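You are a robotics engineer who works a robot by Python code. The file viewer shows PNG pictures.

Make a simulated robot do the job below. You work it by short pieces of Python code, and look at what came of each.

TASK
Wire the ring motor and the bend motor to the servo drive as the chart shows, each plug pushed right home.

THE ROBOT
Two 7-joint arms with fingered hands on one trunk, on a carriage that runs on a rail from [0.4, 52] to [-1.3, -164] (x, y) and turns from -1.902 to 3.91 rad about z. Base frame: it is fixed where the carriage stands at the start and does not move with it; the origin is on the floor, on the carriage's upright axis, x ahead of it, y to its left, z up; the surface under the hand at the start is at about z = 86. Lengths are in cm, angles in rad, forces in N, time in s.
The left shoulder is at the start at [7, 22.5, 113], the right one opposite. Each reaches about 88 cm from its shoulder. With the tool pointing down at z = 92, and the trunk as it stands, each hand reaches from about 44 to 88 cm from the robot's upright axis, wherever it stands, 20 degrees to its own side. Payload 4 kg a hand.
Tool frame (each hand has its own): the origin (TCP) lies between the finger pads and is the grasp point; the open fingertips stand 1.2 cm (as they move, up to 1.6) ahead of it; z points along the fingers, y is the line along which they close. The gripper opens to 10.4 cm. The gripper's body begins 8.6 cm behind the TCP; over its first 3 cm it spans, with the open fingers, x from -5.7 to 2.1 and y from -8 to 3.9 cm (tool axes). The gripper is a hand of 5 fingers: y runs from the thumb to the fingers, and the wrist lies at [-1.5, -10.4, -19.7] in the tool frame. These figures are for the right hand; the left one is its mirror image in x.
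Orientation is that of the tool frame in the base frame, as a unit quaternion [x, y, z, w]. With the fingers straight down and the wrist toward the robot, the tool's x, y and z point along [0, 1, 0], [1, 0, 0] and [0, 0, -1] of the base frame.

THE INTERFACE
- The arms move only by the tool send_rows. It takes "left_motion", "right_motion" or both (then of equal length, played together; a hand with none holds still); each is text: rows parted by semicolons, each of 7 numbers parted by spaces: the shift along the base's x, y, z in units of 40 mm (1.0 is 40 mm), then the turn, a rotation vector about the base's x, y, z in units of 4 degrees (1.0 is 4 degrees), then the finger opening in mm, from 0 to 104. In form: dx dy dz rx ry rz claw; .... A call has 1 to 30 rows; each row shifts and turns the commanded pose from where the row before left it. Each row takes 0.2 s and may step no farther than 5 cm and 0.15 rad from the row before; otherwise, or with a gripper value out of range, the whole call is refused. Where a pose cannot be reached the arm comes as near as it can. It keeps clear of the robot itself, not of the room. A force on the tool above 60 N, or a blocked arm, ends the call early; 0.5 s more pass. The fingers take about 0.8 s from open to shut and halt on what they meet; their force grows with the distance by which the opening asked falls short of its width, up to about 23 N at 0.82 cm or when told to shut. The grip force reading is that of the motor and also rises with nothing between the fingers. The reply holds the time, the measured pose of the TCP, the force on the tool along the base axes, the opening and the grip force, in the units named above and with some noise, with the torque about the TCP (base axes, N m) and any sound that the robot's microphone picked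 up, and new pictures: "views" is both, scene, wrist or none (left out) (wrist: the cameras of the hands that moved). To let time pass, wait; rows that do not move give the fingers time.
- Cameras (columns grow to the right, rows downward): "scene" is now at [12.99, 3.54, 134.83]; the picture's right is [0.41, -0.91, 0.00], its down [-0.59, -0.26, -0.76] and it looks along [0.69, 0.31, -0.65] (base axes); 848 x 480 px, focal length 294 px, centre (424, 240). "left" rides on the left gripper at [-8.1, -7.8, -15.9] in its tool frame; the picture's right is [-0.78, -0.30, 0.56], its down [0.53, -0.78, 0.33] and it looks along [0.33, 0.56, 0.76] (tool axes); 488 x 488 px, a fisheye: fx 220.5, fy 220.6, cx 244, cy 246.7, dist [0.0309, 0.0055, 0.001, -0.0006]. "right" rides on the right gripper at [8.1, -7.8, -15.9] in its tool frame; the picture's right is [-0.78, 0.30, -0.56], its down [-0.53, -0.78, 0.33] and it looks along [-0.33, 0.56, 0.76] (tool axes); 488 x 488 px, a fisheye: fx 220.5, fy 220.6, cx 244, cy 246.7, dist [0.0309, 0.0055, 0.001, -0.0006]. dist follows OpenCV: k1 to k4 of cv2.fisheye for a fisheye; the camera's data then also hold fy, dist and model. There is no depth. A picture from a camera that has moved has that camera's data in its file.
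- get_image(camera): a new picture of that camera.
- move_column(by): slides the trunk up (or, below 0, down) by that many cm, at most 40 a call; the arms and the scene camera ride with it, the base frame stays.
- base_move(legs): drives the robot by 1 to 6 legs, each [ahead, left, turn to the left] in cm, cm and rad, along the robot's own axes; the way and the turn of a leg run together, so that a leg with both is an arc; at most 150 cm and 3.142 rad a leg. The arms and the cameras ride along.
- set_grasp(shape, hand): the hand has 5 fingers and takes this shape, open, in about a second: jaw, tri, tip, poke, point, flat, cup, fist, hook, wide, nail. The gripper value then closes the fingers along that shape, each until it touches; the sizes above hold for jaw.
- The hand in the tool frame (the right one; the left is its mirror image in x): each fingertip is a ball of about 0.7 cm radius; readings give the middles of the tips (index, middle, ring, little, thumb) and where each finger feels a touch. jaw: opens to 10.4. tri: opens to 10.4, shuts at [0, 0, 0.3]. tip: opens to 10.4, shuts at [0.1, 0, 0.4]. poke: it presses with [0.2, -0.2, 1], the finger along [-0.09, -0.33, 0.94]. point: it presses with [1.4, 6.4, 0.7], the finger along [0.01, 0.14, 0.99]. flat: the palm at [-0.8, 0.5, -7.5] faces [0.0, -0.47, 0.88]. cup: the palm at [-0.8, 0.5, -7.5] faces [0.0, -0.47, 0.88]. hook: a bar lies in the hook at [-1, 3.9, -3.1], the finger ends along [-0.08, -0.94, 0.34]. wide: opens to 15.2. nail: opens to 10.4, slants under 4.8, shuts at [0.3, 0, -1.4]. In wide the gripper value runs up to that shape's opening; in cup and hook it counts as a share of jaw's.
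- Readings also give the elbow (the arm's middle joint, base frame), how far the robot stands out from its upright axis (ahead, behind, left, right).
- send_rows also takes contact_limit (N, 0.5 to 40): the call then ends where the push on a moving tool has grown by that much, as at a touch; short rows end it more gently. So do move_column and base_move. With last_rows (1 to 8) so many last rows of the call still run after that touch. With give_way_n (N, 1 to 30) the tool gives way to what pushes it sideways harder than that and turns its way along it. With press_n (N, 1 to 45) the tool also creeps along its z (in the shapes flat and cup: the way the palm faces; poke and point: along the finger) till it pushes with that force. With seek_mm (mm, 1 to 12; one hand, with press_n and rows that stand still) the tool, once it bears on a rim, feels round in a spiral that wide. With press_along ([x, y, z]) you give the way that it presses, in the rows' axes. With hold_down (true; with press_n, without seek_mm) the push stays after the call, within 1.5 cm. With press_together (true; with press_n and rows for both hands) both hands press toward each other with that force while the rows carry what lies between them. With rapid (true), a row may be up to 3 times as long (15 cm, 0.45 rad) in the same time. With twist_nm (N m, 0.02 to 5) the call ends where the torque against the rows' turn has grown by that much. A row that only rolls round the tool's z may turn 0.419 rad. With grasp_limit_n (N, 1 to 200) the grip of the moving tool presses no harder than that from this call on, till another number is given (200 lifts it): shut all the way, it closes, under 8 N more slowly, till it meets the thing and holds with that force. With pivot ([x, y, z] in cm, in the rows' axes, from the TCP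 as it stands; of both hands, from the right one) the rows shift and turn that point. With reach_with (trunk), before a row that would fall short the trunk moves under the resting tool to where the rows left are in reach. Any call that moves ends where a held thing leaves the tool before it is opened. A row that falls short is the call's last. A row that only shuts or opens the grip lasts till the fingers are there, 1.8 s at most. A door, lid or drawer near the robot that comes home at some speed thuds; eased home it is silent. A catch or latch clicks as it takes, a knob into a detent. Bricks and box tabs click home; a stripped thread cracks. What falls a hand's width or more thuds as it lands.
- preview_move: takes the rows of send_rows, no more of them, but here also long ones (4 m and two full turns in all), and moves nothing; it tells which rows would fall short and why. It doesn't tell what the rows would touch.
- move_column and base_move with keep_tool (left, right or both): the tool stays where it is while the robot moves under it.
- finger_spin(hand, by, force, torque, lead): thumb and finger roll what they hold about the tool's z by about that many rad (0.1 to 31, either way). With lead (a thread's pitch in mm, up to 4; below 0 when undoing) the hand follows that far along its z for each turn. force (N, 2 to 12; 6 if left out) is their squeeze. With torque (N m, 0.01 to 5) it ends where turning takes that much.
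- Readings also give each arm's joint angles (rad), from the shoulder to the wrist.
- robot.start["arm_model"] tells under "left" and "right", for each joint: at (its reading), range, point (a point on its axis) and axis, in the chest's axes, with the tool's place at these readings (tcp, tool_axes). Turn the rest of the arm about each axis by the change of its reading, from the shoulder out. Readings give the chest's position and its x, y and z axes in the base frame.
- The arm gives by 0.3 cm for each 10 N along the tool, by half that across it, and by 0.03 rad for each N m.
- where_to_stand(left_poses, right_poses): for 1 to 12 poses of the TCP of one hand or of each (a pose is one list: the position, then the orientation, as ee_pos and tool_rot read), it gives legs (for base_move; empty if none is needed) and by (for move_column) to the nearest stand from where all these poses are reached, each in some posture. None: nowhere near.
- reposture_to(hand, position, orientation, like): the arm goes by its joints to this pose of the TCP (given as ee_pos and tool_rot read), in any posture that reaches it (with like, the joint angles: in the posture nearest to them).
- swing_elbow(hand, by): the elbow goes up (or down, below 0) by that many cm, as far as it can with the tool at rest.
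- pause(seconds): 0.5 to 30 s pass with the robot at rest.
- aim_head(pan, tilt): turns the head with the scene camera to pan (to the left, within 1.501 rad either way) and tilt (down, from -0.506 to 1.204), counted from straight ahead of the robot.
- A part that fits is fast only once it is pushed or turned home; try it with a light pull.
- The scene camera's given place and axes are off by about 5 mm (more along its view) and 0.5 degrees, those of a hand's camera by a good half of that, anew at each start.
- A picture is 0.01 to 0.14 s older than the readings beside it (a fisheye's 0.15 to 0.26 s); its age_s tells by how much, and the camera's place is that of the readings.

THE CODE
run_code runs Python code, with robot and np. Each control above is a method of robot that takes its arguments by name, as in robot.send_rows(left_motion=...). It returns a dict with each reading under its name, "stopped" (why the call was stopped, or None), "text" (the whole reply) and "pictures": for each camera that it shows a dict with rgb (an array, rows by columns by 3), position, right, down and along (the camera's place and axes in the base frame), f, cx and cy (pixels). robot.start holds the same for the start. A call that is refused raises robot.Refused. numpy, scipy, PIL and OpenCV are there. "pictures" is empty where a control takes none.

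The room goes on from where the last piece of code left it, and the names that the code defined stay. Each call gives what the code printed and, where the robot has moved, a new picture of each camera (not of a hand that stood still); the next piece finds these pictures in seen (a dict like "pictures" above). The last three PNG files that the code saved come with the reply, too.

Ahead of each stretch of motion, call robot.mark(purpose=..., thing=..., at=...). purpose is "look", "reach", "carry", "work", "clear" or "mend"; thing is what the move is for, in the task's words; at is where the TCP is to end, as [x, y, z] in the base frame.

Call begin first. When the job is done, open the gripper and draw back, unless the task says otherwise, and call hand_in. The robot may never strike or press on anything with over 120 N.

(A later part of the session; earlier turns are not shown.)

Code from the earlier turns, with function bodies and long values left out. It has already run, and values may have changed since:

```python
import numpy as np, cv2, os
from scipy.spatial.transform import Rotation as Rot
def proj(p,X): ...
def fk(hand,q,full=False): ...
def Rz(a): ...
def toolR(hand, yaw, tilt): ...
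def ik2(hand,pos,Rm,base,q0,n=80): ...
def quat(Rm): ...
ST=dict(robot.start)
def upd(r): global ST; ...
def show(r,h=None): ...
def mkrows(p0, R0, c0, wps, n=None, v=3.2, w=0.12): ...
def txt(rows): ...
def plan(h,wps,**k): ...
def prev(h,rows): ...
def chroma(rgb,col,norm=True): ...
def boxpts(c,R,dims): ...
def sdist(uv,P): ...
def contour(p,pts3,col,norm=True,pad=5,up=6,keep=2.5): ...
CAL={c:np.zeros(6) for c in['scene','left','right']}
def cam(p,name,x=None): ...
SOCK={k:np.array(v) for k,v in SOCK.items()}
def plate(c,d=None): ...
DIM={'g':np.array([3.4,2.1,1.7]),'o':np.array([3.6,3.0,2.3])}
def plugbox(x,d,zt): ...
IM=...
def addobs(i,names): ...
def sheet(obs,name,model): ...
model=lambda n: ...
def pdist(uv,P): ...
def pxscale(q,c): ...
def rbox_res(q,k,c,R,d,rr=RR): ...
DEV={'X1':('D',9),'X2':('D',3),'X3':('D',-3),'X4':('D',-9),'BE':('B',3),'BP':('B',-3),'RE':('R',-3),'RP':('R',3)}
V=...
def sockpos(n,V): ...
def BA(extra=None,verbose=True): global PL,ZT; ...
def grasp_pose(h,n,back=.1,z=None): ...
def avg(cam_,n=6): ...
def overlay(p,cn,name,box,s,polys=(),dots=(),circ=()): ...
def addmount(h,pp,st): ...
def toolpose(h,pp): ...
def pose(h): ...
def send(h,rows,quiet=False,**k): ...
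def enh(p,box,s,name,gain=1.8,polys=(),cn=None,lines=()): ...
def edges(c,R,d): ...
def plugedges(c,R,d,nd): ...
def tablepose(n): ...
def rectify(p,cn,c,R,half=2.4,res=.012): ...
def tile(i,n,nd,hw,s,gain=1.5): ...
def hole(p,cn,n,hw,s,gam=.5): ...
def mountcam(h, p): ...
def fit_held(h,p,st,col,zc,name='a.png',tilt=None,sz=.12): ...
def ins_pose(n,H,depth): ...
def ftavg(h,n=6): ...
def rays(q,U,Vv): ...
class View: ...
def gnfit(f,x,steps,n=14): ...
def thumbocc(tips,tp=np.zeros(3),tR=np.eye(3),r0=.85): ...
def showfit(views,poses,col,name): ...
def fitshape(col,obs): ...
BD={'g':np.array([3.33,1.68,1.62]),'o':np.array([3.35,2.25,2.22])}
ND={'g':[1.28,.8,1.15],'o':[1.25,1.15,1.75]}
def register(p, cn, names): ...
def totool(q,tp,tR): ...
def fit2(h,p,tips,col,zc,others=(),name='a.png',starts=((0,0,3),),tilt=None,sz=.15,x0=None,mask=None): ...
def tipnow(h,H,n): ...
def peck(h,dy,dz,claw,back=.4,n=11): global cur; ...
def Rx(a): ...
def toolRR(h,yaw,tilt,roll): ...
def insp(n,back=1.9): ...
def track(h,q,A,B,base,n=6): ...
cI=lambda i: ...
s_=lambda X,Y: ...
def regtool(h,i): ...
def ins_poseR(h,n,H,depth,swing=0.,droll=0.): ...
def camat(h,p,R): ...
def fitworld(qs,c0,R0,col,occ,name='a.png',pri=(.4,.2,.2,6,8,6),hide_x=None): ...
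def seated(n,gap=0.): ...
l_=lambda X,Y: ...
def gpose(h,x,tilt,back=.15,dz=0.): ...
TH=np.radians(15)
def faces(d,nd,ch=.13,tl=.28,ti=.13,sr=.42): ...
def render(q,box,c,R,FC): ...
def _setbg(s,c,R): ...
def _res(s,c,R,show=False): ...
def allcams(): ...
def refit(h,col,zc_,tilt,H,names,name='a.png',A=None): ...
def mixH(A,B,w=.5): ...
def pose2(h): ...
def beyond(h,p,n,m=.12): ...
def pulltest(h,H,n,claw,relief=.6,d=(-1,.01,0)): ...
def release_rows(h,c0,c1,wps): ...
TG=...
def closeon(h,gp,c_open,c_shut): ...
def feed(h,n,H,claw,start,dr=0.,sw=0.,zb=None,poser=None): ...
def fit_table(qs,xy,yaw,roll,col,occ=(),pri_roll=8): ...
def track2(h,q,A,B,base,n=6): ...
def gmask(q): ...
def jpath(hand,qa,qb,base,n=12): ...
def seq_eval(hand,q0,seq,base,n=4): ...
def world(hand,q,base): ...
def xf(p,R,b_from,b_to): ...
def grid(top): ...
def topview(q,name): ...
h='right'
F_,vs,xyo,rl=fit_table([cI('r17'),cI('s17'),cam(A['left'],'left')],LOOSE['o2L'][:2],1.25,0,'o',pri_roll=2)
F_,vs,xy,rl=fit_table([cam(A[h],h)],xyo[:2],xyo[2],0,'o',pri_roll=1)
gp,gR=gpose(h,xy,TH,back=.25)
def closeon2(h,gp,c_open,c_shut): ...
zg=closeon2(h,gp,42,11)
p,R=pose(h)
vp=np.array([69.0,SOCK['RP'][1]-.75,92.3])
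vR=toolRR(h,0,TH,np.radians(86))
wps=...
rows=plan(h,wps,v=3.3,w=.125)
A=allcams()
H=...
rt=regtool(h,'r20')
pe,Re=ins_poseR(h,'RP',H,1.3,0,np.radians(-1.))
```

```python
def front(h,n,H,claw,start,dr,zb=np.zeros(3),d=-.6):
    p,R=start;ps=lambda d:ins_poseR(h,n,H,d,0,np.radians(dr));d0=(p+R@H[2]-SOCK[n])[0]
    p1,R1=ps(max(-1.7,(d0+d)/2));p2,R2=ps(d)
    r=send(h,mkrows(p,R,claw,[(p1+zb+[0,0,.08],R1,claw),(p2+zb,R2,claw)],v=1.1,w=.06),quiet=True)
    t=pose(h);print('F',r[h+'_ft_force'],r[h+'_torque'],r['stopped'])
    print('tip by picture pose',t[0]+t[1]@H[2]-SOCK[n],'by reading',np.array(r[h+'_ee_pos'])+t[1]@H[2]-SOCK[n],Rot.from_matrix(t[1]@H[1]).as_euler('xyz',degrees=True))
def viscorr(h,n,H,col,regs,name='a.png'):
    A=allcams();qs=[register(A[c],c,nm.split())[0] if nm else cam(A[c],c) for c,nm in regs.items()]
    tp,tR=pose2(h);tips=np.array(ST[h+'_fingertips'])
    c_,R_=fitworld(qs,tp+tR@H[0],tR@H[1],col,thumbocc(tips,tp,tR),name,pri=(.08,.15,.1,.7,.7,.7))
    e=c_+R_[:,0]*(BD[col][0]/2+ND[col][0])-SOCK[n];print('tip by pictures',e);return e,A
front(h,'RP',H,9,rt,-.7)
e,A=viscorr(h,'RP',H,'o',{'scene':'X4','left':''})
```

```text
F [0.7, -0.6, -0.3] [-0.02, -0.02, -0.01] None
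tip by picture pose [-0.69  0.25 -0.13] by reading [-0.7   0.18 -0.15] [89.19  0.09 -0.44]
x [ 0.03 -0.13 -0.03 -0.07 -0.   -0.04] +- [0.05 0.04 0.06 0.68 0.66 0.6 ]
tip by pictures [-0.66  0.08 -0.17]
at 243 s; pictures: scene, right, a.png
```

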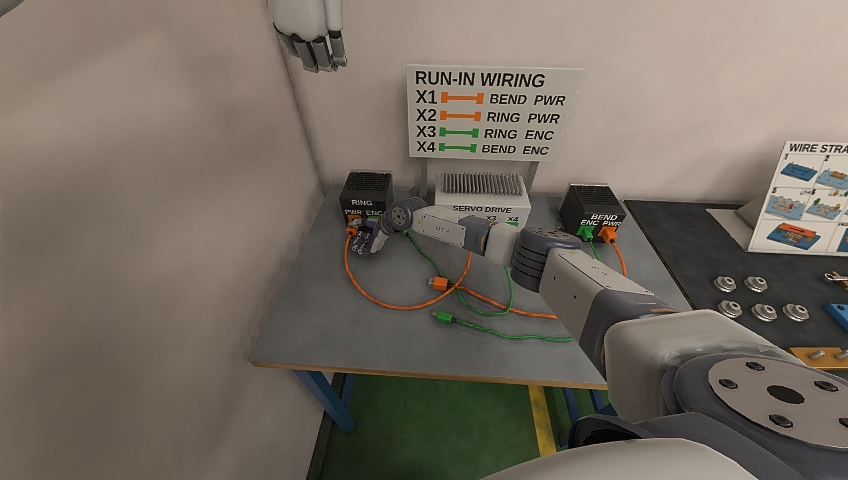

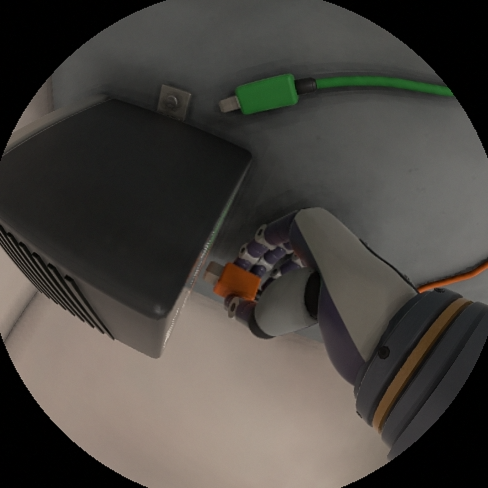

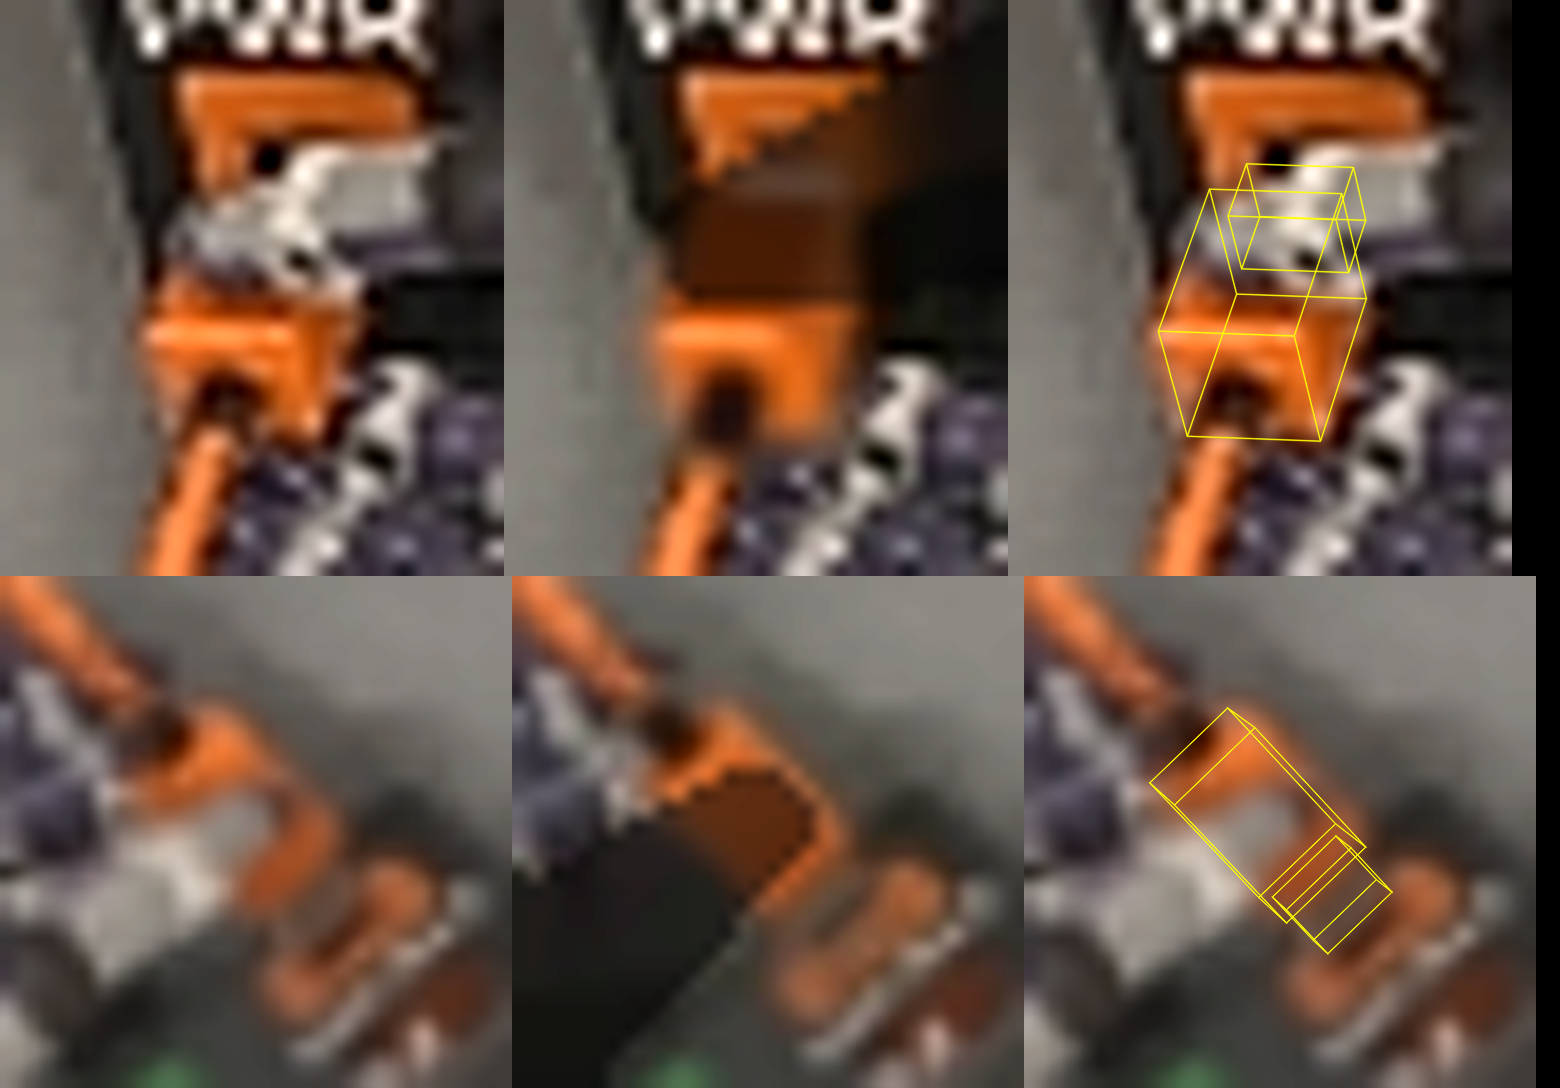

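```python
Fa,_,xa,_=fit_table([cI('r20')],[77.45,60.65],.7,0,'g',pri_roll=.5)
Fb,_,xb,_=fit_table([cam(A[h],h)],xa[:2],xa[2],0,'g',pri_roll=.5)
print('pose error now (picture pose - true)',Fb[0]-Fa[0])
ey=np.mean([e[1],.25-(Fb[0]-Fa[0])[1]]);ez=-.13;print(ey)
robot.mark(purpose='work',thing='orange plug into RING PWR',at=pe.tolist())
r=send(h,[[.15/4,-ey/8,-ez/8,0,0,0,9]]*2+[[.15/4,-.0015/4,0,0,0,0,9]]*5,contact_limit=5);print(tipnow(h,H,'RP'))
```

```text
c [77.47 60.5  86.9 ] yaw 0.686 pitch 1.0 roll 0.6 +- [0.01 0.26 0.42] cost 248.8 30.1
c [77.43 60.72 86.93] yaw 0.68 pitch -3.4 roll -0.8 +- [0.01 0.26 0.4 ] cost 194.2 21.4
pose error now (picture pose - true) [-0.04  0.22  0.03]
0.05516710695979654
t 244.4 stopped: None | base [0.32, 48.2, 0.47] chest [0.44, 48.33, 128.29]
right pos [73.58, 74.02, 91.24] rot [0.742, -0.094, 0.109, -0.655] F [-5.5, -0.7, 0.2] T [-0.01, 0.01, 0.0] w 2.11 g 23.0
   q [1.0, 0.412, -1.189, 0.916, -1.662, 0.62, -0.614] elb [46.61, 33.11, 111.76] tips [[0.57, 1.98, 0.27], [-1.05, 1.87, 0.3], [-2.82, 1.59, -0.01], [-4.25, 1.68, -1.23], [-0.21, -1.35, 0.28]]
   extra {'right_touch': [[0.58, 1.48, 0.32], [-1.11, 1.45, 0.34], None, None, [-0.09, -0.93, 0.14]], "right joints allow a turn about the tool's z of": [0.524, -0.698]}
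   fine [73.58 74.03 91.5 ]
(array([0.2 , 0.09, 0.18]), array([89.19,  0.17, -0.43]))
at 244 s; pictures: scene, right
```

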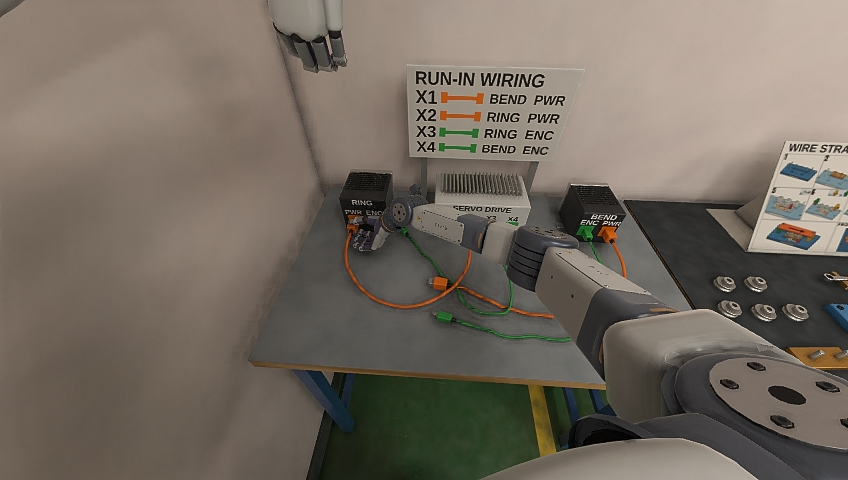

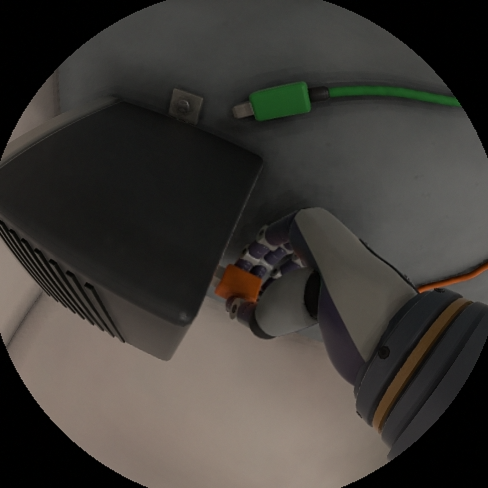

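```python
r=send(h,[[0,0,0,0,0,0,9]]*5,press_n=12,press_along=[1,-.005,0]);print(tipnow(h,H,'RP'))
```

```text
t 245.6 stopped: None | base [0.32, 48.2, 0.47] chest [0.2, 48.31, 128.19]
right pos [73.72, 74.21, 91.28] rot [0.743, -0.094, 0.107, -0.654] F [-12.0, -4.2, -1.0] T [0.05, 0.03, 0.01] w 2.11 g 23.2
   q [1.0, 0.4, -1.178, 0.89, -1.641, 0.628, -0.648] elb [46.35, 33.32, 111.63] tips [[0.51, 1.91, 0.35], [-1.12, 1.92, 0.43], [-2.82, 1.59, -0.01], [-4.25, 1.68, -1.23], [-0.2, -1.43, 0.21]]
   extra {'left_mean force': [0.1, 0.1, -0.1], 'right_mean force': [-8.94, -2.03, 0.16], 'right_touch': [[0.55, 1.45, 0.31], [-1.13, 1.55, 0.3], None, None, [-0.21, -0.84, 0.22]], "right joints allow a turn about the tool's z of": [0.524, -0.698]}
   fine [73.51 74.06 91.27]
(array([ 0.12,  0.14, -0.05]), array([89.09,  0.42, -0.14]))
at 246 s; pictures: scene
```

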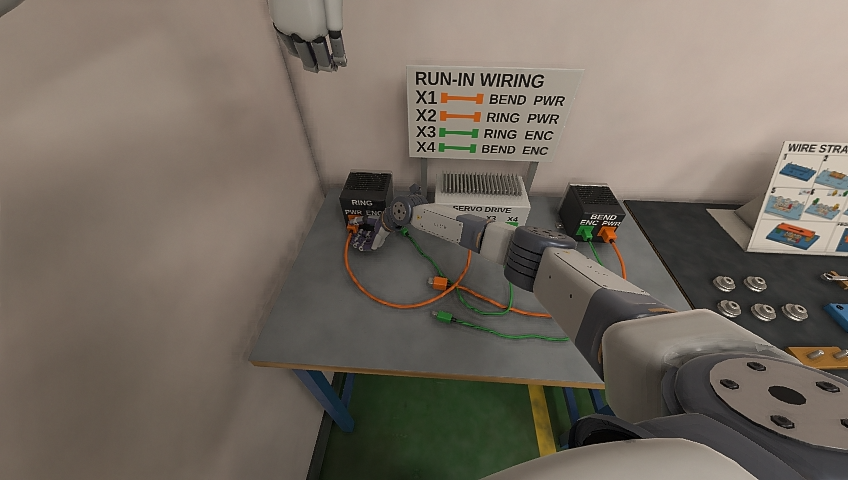

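```python
r=send(h,[[0,0,0,0,0,0,9]]+[[0,-.055/4,-.01/4,0,0,0,9]]*4+[[0,0,0,0,0,0,9]]*1,press_n=3,press_along=[1,-.005,0],quiet=True);print(r['right_ft_force'],r['right_torque'],tipnow(h,H,'RP'))
r=send(h,[[0,0,0,0,0,0,9]]*6,press_n=13,press_along=[1,-.02,0]);print(tipnow(h,H,'RP'))
```

```text
[-2.7, 1.6, 1.4] [0.04, -0.09, 0.06] (array([ 0.12, -0.01,  0.06]), array([89.28,  0.08, -0.32]))
t 248.6 stopped: None | base [0.32, 48.2, 0.47] chest [0.18, 48.34, 128.26]
right pos [73.75, 73.89, 91.28] rot [0.743, -0.092, 0.105, -0.655] F [-13.4, -0.4, 1.1] T [0.11, -0.02, 0.03] w 2.1 g 22.9
   q [0.998, 0.403, -1.175, 0.892, -1.634, 0.63, -0.656] elb [46.56, 33.62, 111.62] tips [[0.6, 1.85, 0.25], [-1.12, 1.92, 0.43], [-2.82, 1.59, -0.01], [-4.25, 1.68, -1.23], [-0.12, -1.4, 0.17]]
   extra {'left_mean force': [0.16, 0.19, 0.04], 'right_mean force': [-9.15, 0.38, -0.05], 'right_touch': [[0.61, 1.55, 0.33], [-1.09, 1.59, 0.3], None, None, [-0.01, -0.89, 0.18]], "right joints allow a turn about the tool's z of": [0.524, -0.698]}
   fine [73.75 73.93 91.35]
(array([0.36, 0.02, 0.03]), array([89.31,  0.3 , -0.04]))
at 249 s; pictures: scene
```

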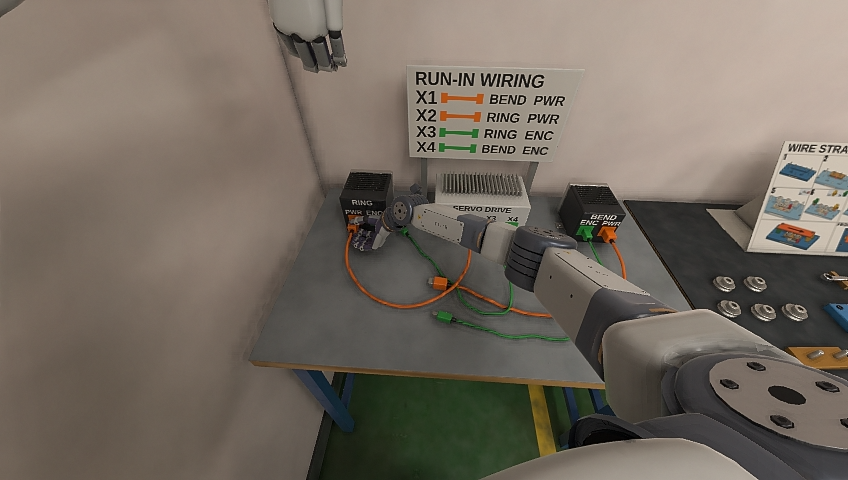

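```python
r=send(h,[[0,0,0,.85/4,0,0,9]]*3+[[0,0,0,0,0,0,9]]*3,press_n=12,press_along=[1,-.02,0]);print(tipnow(h,H,'RP'))
```

```text
t 250.1 stopped: None | base [0.32, 48.2, 0.47] chest [0.21, 48.33, 128.26]
right pos [74.2, 73.9, 91.25] rot [0.727, -0.091, 0.103, -0.672] F [-9.8, -0.3, 1.2] T [0.02, 0.0, 0.05] w 2.11 g 23.0
   q [0.976, 0.393, -1.127, 0.857, -1.569, 0.613, -0.759] elb [46.17, 33.71, 110.89] tips [[0.6, 1.85, 0.25], [-1.11, 1.92, 0.33], [-2.82, 1.59, -0.01], [-4.25, 1.68, -1.23], [0.08, -1.37, 0.17]]
   extra {'left_mean force': [-0.25, -0.13, -0.16], 'right_mean force': [-8.56, 0.02, 0.34], 'right_touch': [[0.55, 1.51, 0.33], [-1.08, 1.41, 0.28], None, None, [-0.02, -0.82, 0.2]], "right joints allow a turn about the tool's z of": [0.524, -0.698]}
   fine [74.13 73.94 91.28]
(array([ 0.74,  0.06, -0.01]), array([91.77,  0.15,  0.28]))
at 250 s; pictures: scene, right
```

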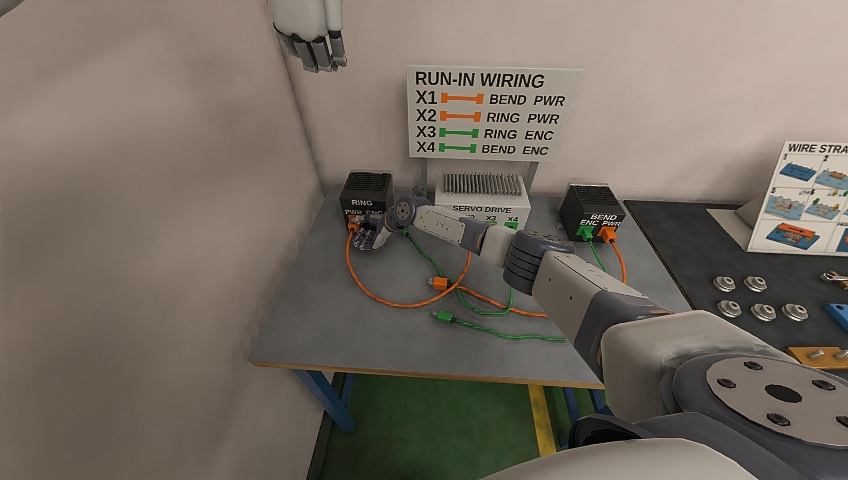

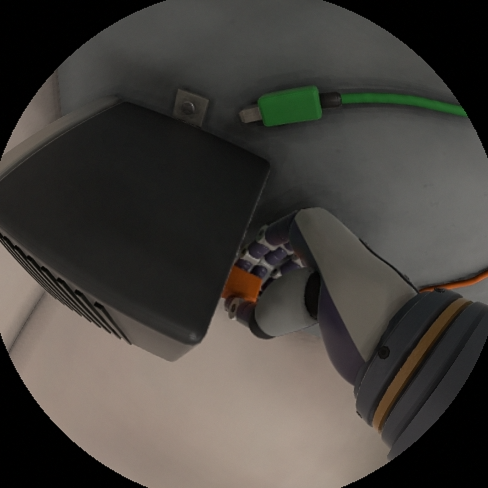

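```python
r=send(h,[[0,0,0,0,0,0,9]]*9,press_n=23,press_along=[1,-.02,0]);t_=tipnow(h,H,'RP');print(t_,r.get('heard'))
if r.get('heard') and 'snap' in r['heard']:
    ok=pulltest(h,H,'RP',9,.7);print('held',ok)
```

```text
t 252.1 stopped: None | base [0.32, 48.2, 0.47] chest [-0.02, 48.31, 128.31]
right pos [75.11, 74.05, 91.33] rot [0.729, -0.093, 0.098, -0.672] F [-19.3, -0.9, 0.7] T [0.01, 0.2, 0.05] w 2.19 g 22.8
   q [0.993, 0.351, -1.094, 0.754, -1.515, 0.651, -0.857] elb [46.25, 35.19, 111.48] tips [[0.46, 2.03, 0.45], [-1.11, 2.02, 0.29], [-2.82, 1.59, -0.01], [-4.25, 1.68, -1.23], [-0.53, -1.28, 0.12]]
   extra {'left_mean force': [0.04, -0.14, -0.15], 'right_mean force': [-15.95, -1.18, 0.83], 'right_touch': [[0.56, 1.53, 0.28], [-1.14, 1.54, 0.3], None, None, [-0.52, -0.83, 0.17]], "right joints allow a turn about the tool's z of": [0.349, -0.698], 'heard': 'snap'}
   fine [75.18 73.95 91.29]
(array([ 1.79,  0.08, -0.03]), array([91.88,  0.74,  0.44])) snap
pull F [4.9, 2.6, -0.1] tip [1.41 0.04 0.15] None None
held True
at 254 s; pictures: scene, right, left
```

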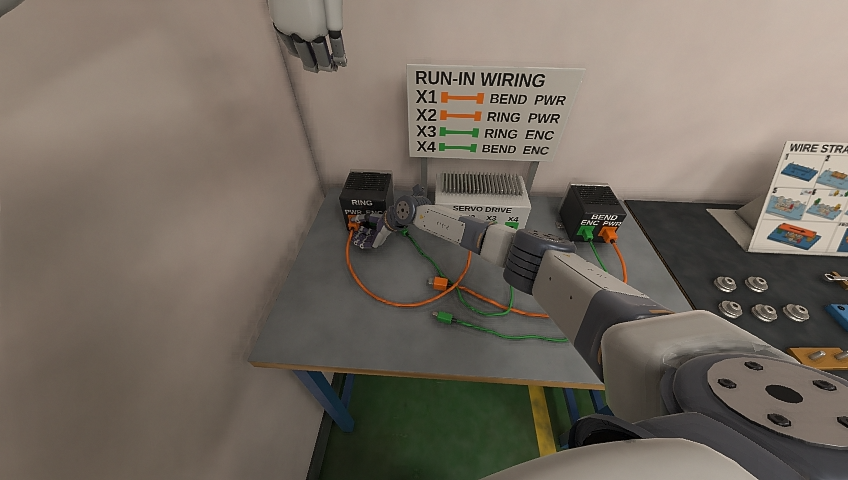

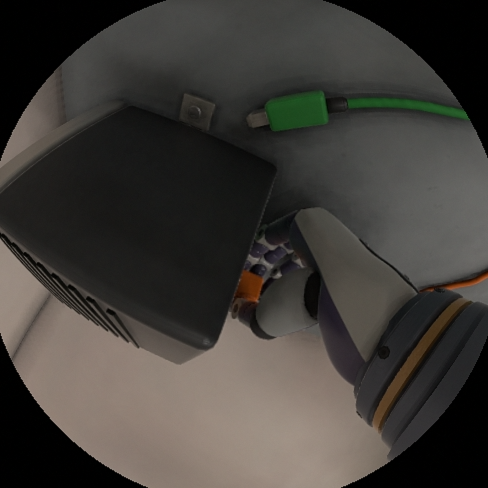

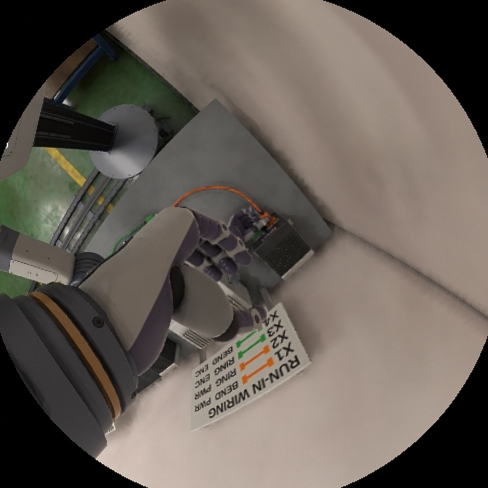

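```python
xy1g=np.array([77.46,60.55,.685]);gp,gR=gpose(h,xy1g,TG,back=.3,dz=-.08);print(gp)
wps=[(np.array([72,66.5,95.]),toolRR(h,.15,TH,np.radians(48)),34),(np.array([74.3,60.5,95.]),toolRR(h,.55,TG,np.radians(12)),32),(gp+[-.5,-.4,3.6],gR,32),(gp+[-.1,-.1,1.3],gR,32)]
rows=release_rows(h,22,30,wps);prev(h,rows)
# clearance of a coarse hand model from the motor and drive
def handpts(h):
    s=1 if h=='right' else -1
    pts=[((s*.6,2.2,.4),.75),((s*.8,4.6,-2.5),.9),((s*1.0,5,-5.5),1.),((0,-2.3,.2),.75),((s*.3,-4,-2.8),1.),((s*.5,-5.5,-6),1.4),((s*1.1,3,-9),1.),((s*.6,-6.5,-10),1.5),((s*8.1,-7.8,-15.9),1.7),((s*4.5,-8.5,-17),1.),((s*-1.5,-10.4,-19.7),4.6)]
    return np.array([p for p,_ in pts]),np.array([r for _,r in pts])
BOX={'ring':([76.7,65.5,80],[90,77,98.3]),'drive':([76.4,25.4,80],[91,51.1,98.3]),'fins':([81.9,27.3,80],[91,49.4,100.3]),'bend':([76.2,-.3,80],[90,10.8,98.3])}
def clear(h,rows,start=None):
    p,R=start or pose(h);P,rad=handpts(h);out=[]
    for r_ in rows:
        p=p+r_[:3]*4;R=Rot.from_rotvec(np.radians(r_[3:6]*4)).as_matrix()@R;W=P@R.T+p
        d=np.min([np.linalg.norm(np.maximum(np.maximum(np.array(a)-W,W-np.array(b)),0),axis=1)-rad for a,b in BOX.values()],0);out.append((round(d.min(),1),int(d.argmin())))
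    print(out)
clear(h,rows)
```

```text
[77.23 60.36 87.41]
19 rows: every row is in reach
right fingertips at the last pose, as now bent (base frame): [[78.7, 59.0, 88.3], [77.3, 57.9, 87.9], [75.6, 57.2, 88.0], [74.4, 56.0, 88.9], [75.8, 61.0, 88.3]]
[(np.float64(0.3), 0), (np.float64(0.3), 0), (np.float64(0.3), 0), (np.float64(0.5), 0), (np.float64(0.8), 0), (np.float64(1.4), 0), (np.float64(2.2), 0), (np.float64(2.8), 0), (np.float64(3.1), 0), (np.float64(3.1), 0), (np.float64(3.4), 0), (np.float64(4.0), 0), (np.float64(3.6), 2), (np.float64(3.2), 2), (np.float64(3.2), 2), (np.float64(3.4), 2), (np.float64(2.8), 4), (np.float64(2.5), 4), (np.float64(2.3), 4)]
at 254 s; pictures: scene
```

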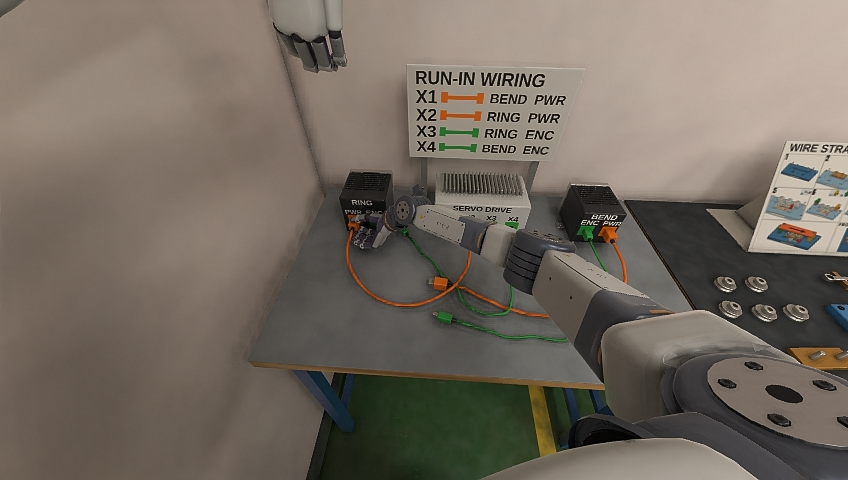

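```python
robot.mark(purpose='clear',thing='orange plug in RING PWR',at=[74.5,71,91.9])
r=send(h,rows[:5],quiet=True);print(r['stopped'],r['right_ft_force'],r.get('heard'));assert not r['stopped']
robot.mark(purpose='reach',thing='green plug for RING ENC',at=gp.tolist())
r=send(h,rows[5:])
A=allcams();topview(cam(A['scene'],'scene'),'b.png');q=cam(A[h],h);u,v=proj(q,[xy1g[0],xy1g[1],86.8]).astype(int)
enh(A[h],(u-55,v-55,u+55,v+55),7,'a.png',gain=2,cn=h,lines=plugedges(np.array([xy1g[0],xy1g[1],86.76]),Rz(xy1g[2]),DIM['g']-.06,ND['g']))
```

```text
None [0.1, -0.3, 0.0] None
t 258.9 stopped: None | base [0.33, 48.2, 0.47] chest [0.34, 48.4, 128.26]
right pos [76.7, 60.12, 88.72] rot [0.937, 0.333, 0.096, -0.032] F [0.1, -0.2, 0.3] T [-0.02, -0.02, 0.02] w 3.2 g 0.2
   q [1.321, 0.239, -1.819, 0.763, -2.224, 1.316, -0.939] elb [48.92, 40.7, 119.54] tips [[0.6, 2.34, 0.4], [-1.11, 2.27, 0.4], [-2.84, 2.4, 0.18], [-4.3, 2.54, -1.14], [-0.14, -2.41, 0.35]]
   extra {"right joints allow a turn about the tool's z of": [0.349, -2.618]}
   fine [76.63 60.03 88.63]
at 259 s; pictures: scene, right, b.png, a.png
```

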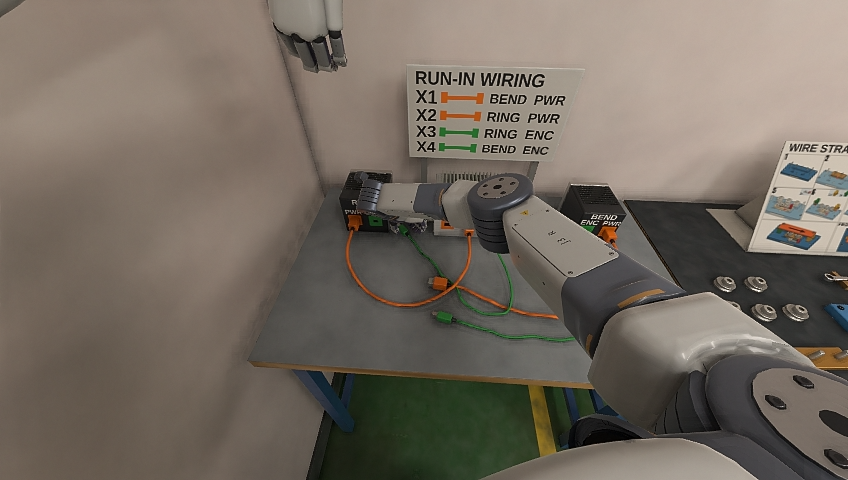

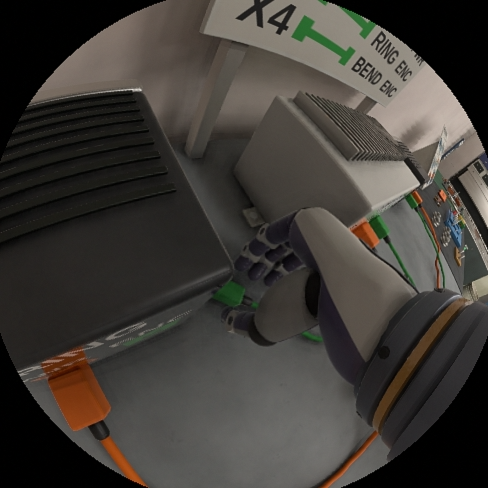

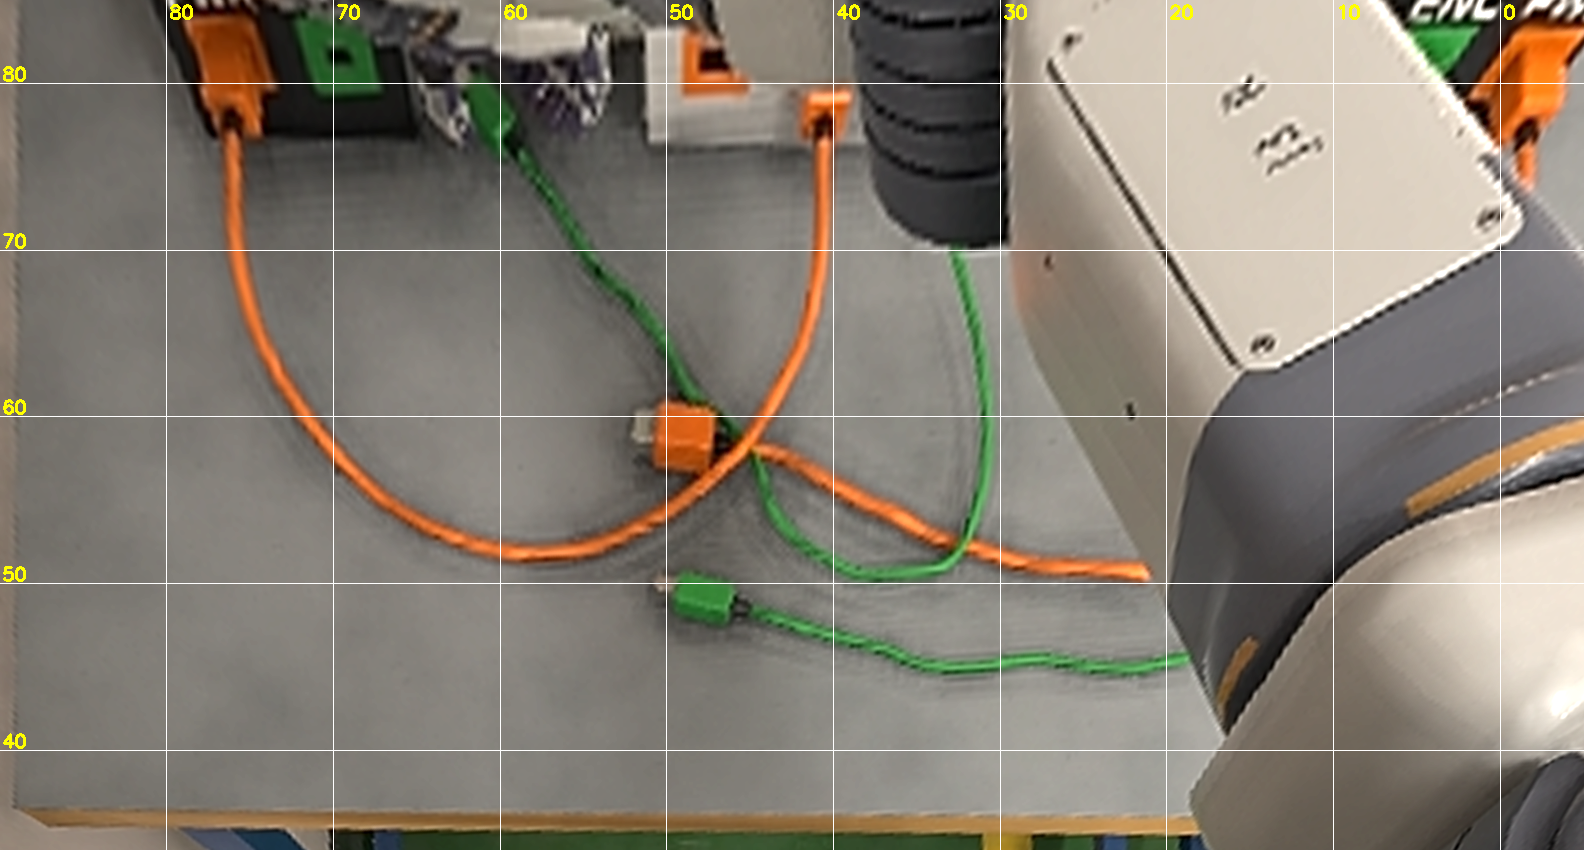

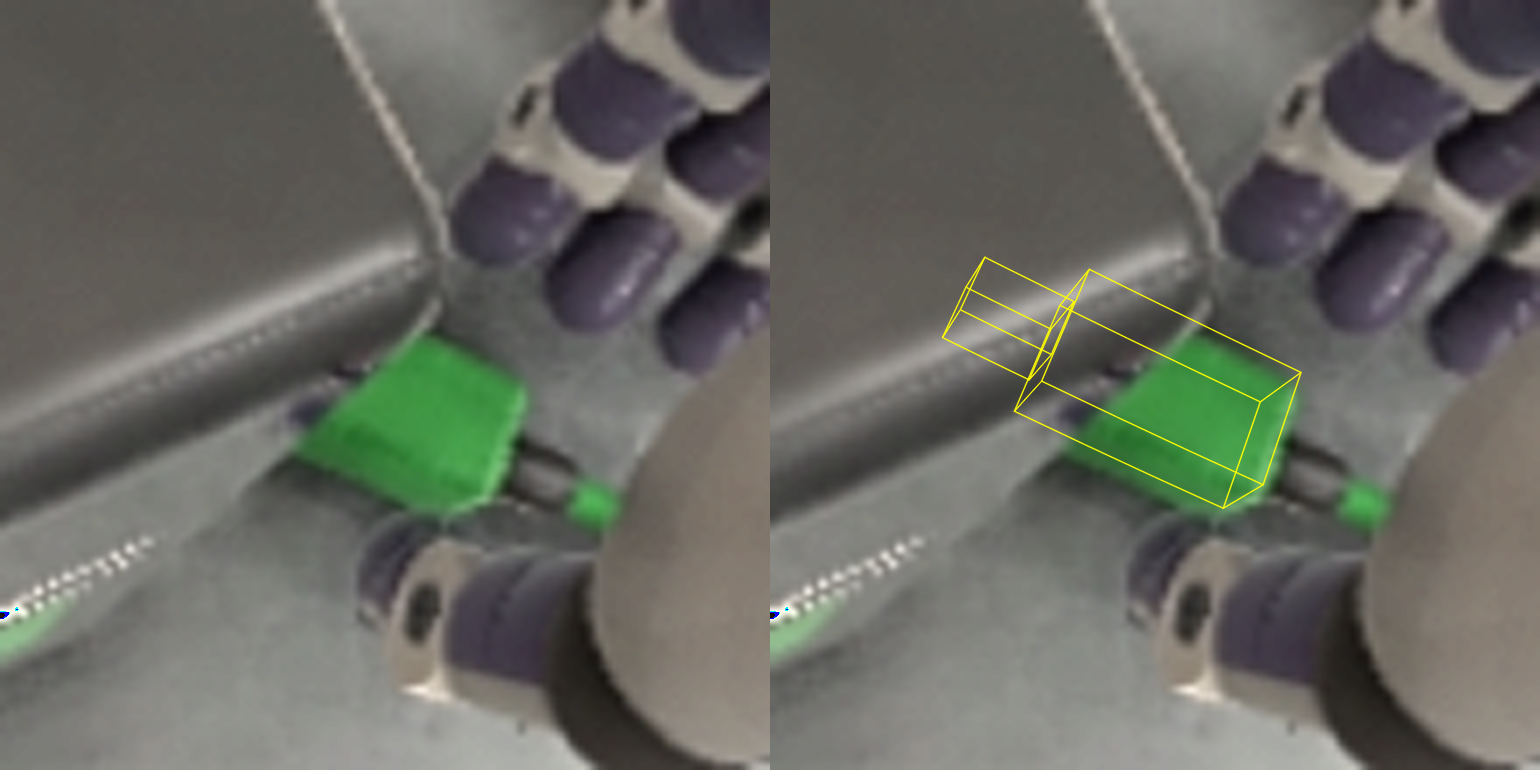

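```python
gp2=gp+[-.04,.07,0]
zg=closeon2(h,gp2,32,6);print(zg)
p,R=pose(h)
wps=[(p+[-1.2,-1,3.2],R,6),(np.array([67,59,98.]),toolRR(h,.8,TG,np.radians(8)),6),(np.array([58,64,103.]),toolRR(h,1.1,TG,np.radians(15)),6),(np.array([51.5,70,100.]),toolRR(h,1.1,TG,np.radians(30)),6)]
rows=plan(h,wps,v=3.0,w=.125);prev(h,rows);clear(h,rows)
```

```text
t 261.1 stopped: None | base [0.33, 48.2, 0.47] chest [0.3, 48.38, 128.26]
right pos [77.33, 60.38, 87.53] rot [0.937, 0.334, 0.097, -0.03] F [0.4, 0.5, 1.7] T [-0.06, -0.01, 0.04] w 1.79 g 20.8
   q [1.293, 0.188, -1.817, 0.653, -2.218, 1.274, -0.976] elb [47.83, 41.86, 118.68] tips [[0.64, 1.55, 0.38], [-1.13, 1.58, 0.31], [-2.65, 1.2, -0.02], [-4.26, 1.39, -1.12], [0.06, -1.24, 0.13]]
   extra {'left_mean force': [-0.01, -0.09, -0.12], 'right_mean force': [0.52, -0.26, 2.31], 'right_touch': [[0.55, 1.12, 0.32], [-1.03, 1.08, 0.3], [-2.69, 0.92, 0.29], None, [0.09, -0.72, 0.08]], "right joints allow a turn about the tool's z of": [0.175, -2.443]}
   fine [77.17 60.39 87.51]
87.52057195690004
14 rows: every row is in reach
right fingertips at the last pose, as now bent (base frame): [[53.0, 70.2, 98.8], [52.2, 68.7, 98.5], [51.2, 67.4, 98.7], [50.8, 65.5, 99.4], [50.8, 70.7, 100.3]]
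[(np.float64(2.6), 4), (np.float64(3.4), 2), (np.float64(3.1), 2), (np.float64(3.4), 2), (np.float64(4.8), 1), (np.float64(6.6), 1), (np.float64(9.0), 1), (np.float64(11.9), 1), (np.float64(13.5), 1), (np.float64(14.8), 1), (np.float64(16.2), 1), (np.float64(17.1), 2), (np.float64(17.9), 2), (np.float64(18.4), 2)]
at 261 s; pictures: scene, right
```

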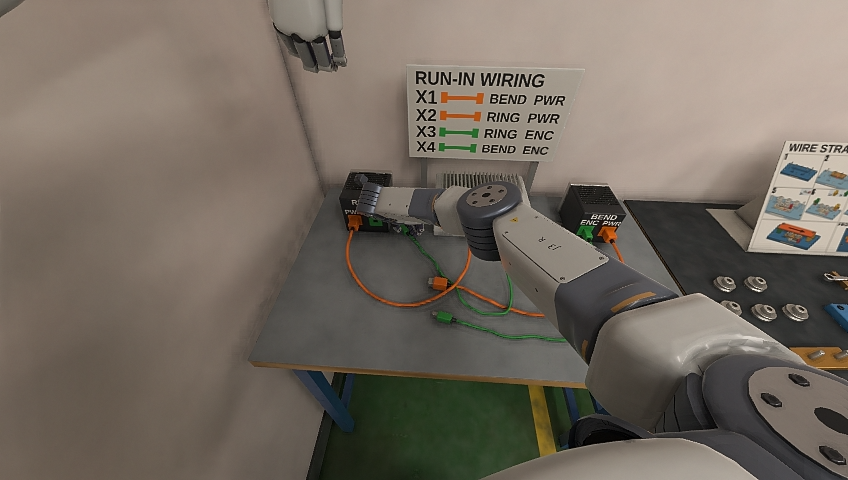

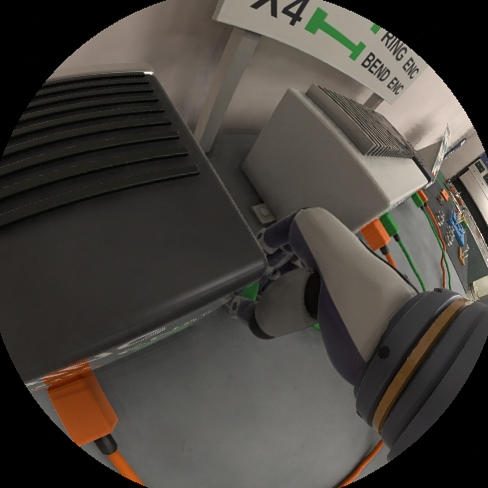

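```python
robot.mark(purpose='carry',thing='green plug to RING ENC',at=[74.9,67.8,91.1])
r=send(h,rows)
A=allcams();enh(A['scene'],(300,200,600,360),5,'a.png',gain=1.5)
enh(A[h],(0,0,488,488),2,'b.png',gain=1.5)
```

```text
t 264.5 stopped: None | base [0.32, 48.2, 0.47] chest [0.34, 48.39, 128.26]
right pos [51.52, 70.12, 99.66] rot [0.83, 0.483, -0.047, -0.273] F [0.3, -0.5, -0.1] T [0.02, 0.01, 0.01] w 1.19 g 11.7
   q [1.442, 0.483, -1.606, 1.674, -1.899, 1.415, -0.869] elb [51.02, 33.22, 124.2] tips [[0.59, 1.41, 0.58], [-1.1, 1.41, 0.32], [-2.65, 0.91, -0.05], [-4.25, 0.99, -1.21], [0.12, -1.4, 0.23]]
   extra {'right_touch': [[0.61, 1.05, 0.45], [-0.98, 0.9, 0.36], [-2.47, 0.43, 0.19], None, [0.16, -0.84, 0.3]], "right joints allow a turn about the tool's z of": [4.538, -1.396]}
   fine [51.66 70.17 99.76]
at 264 s; pictures: scene, right, a.png, b.png
```

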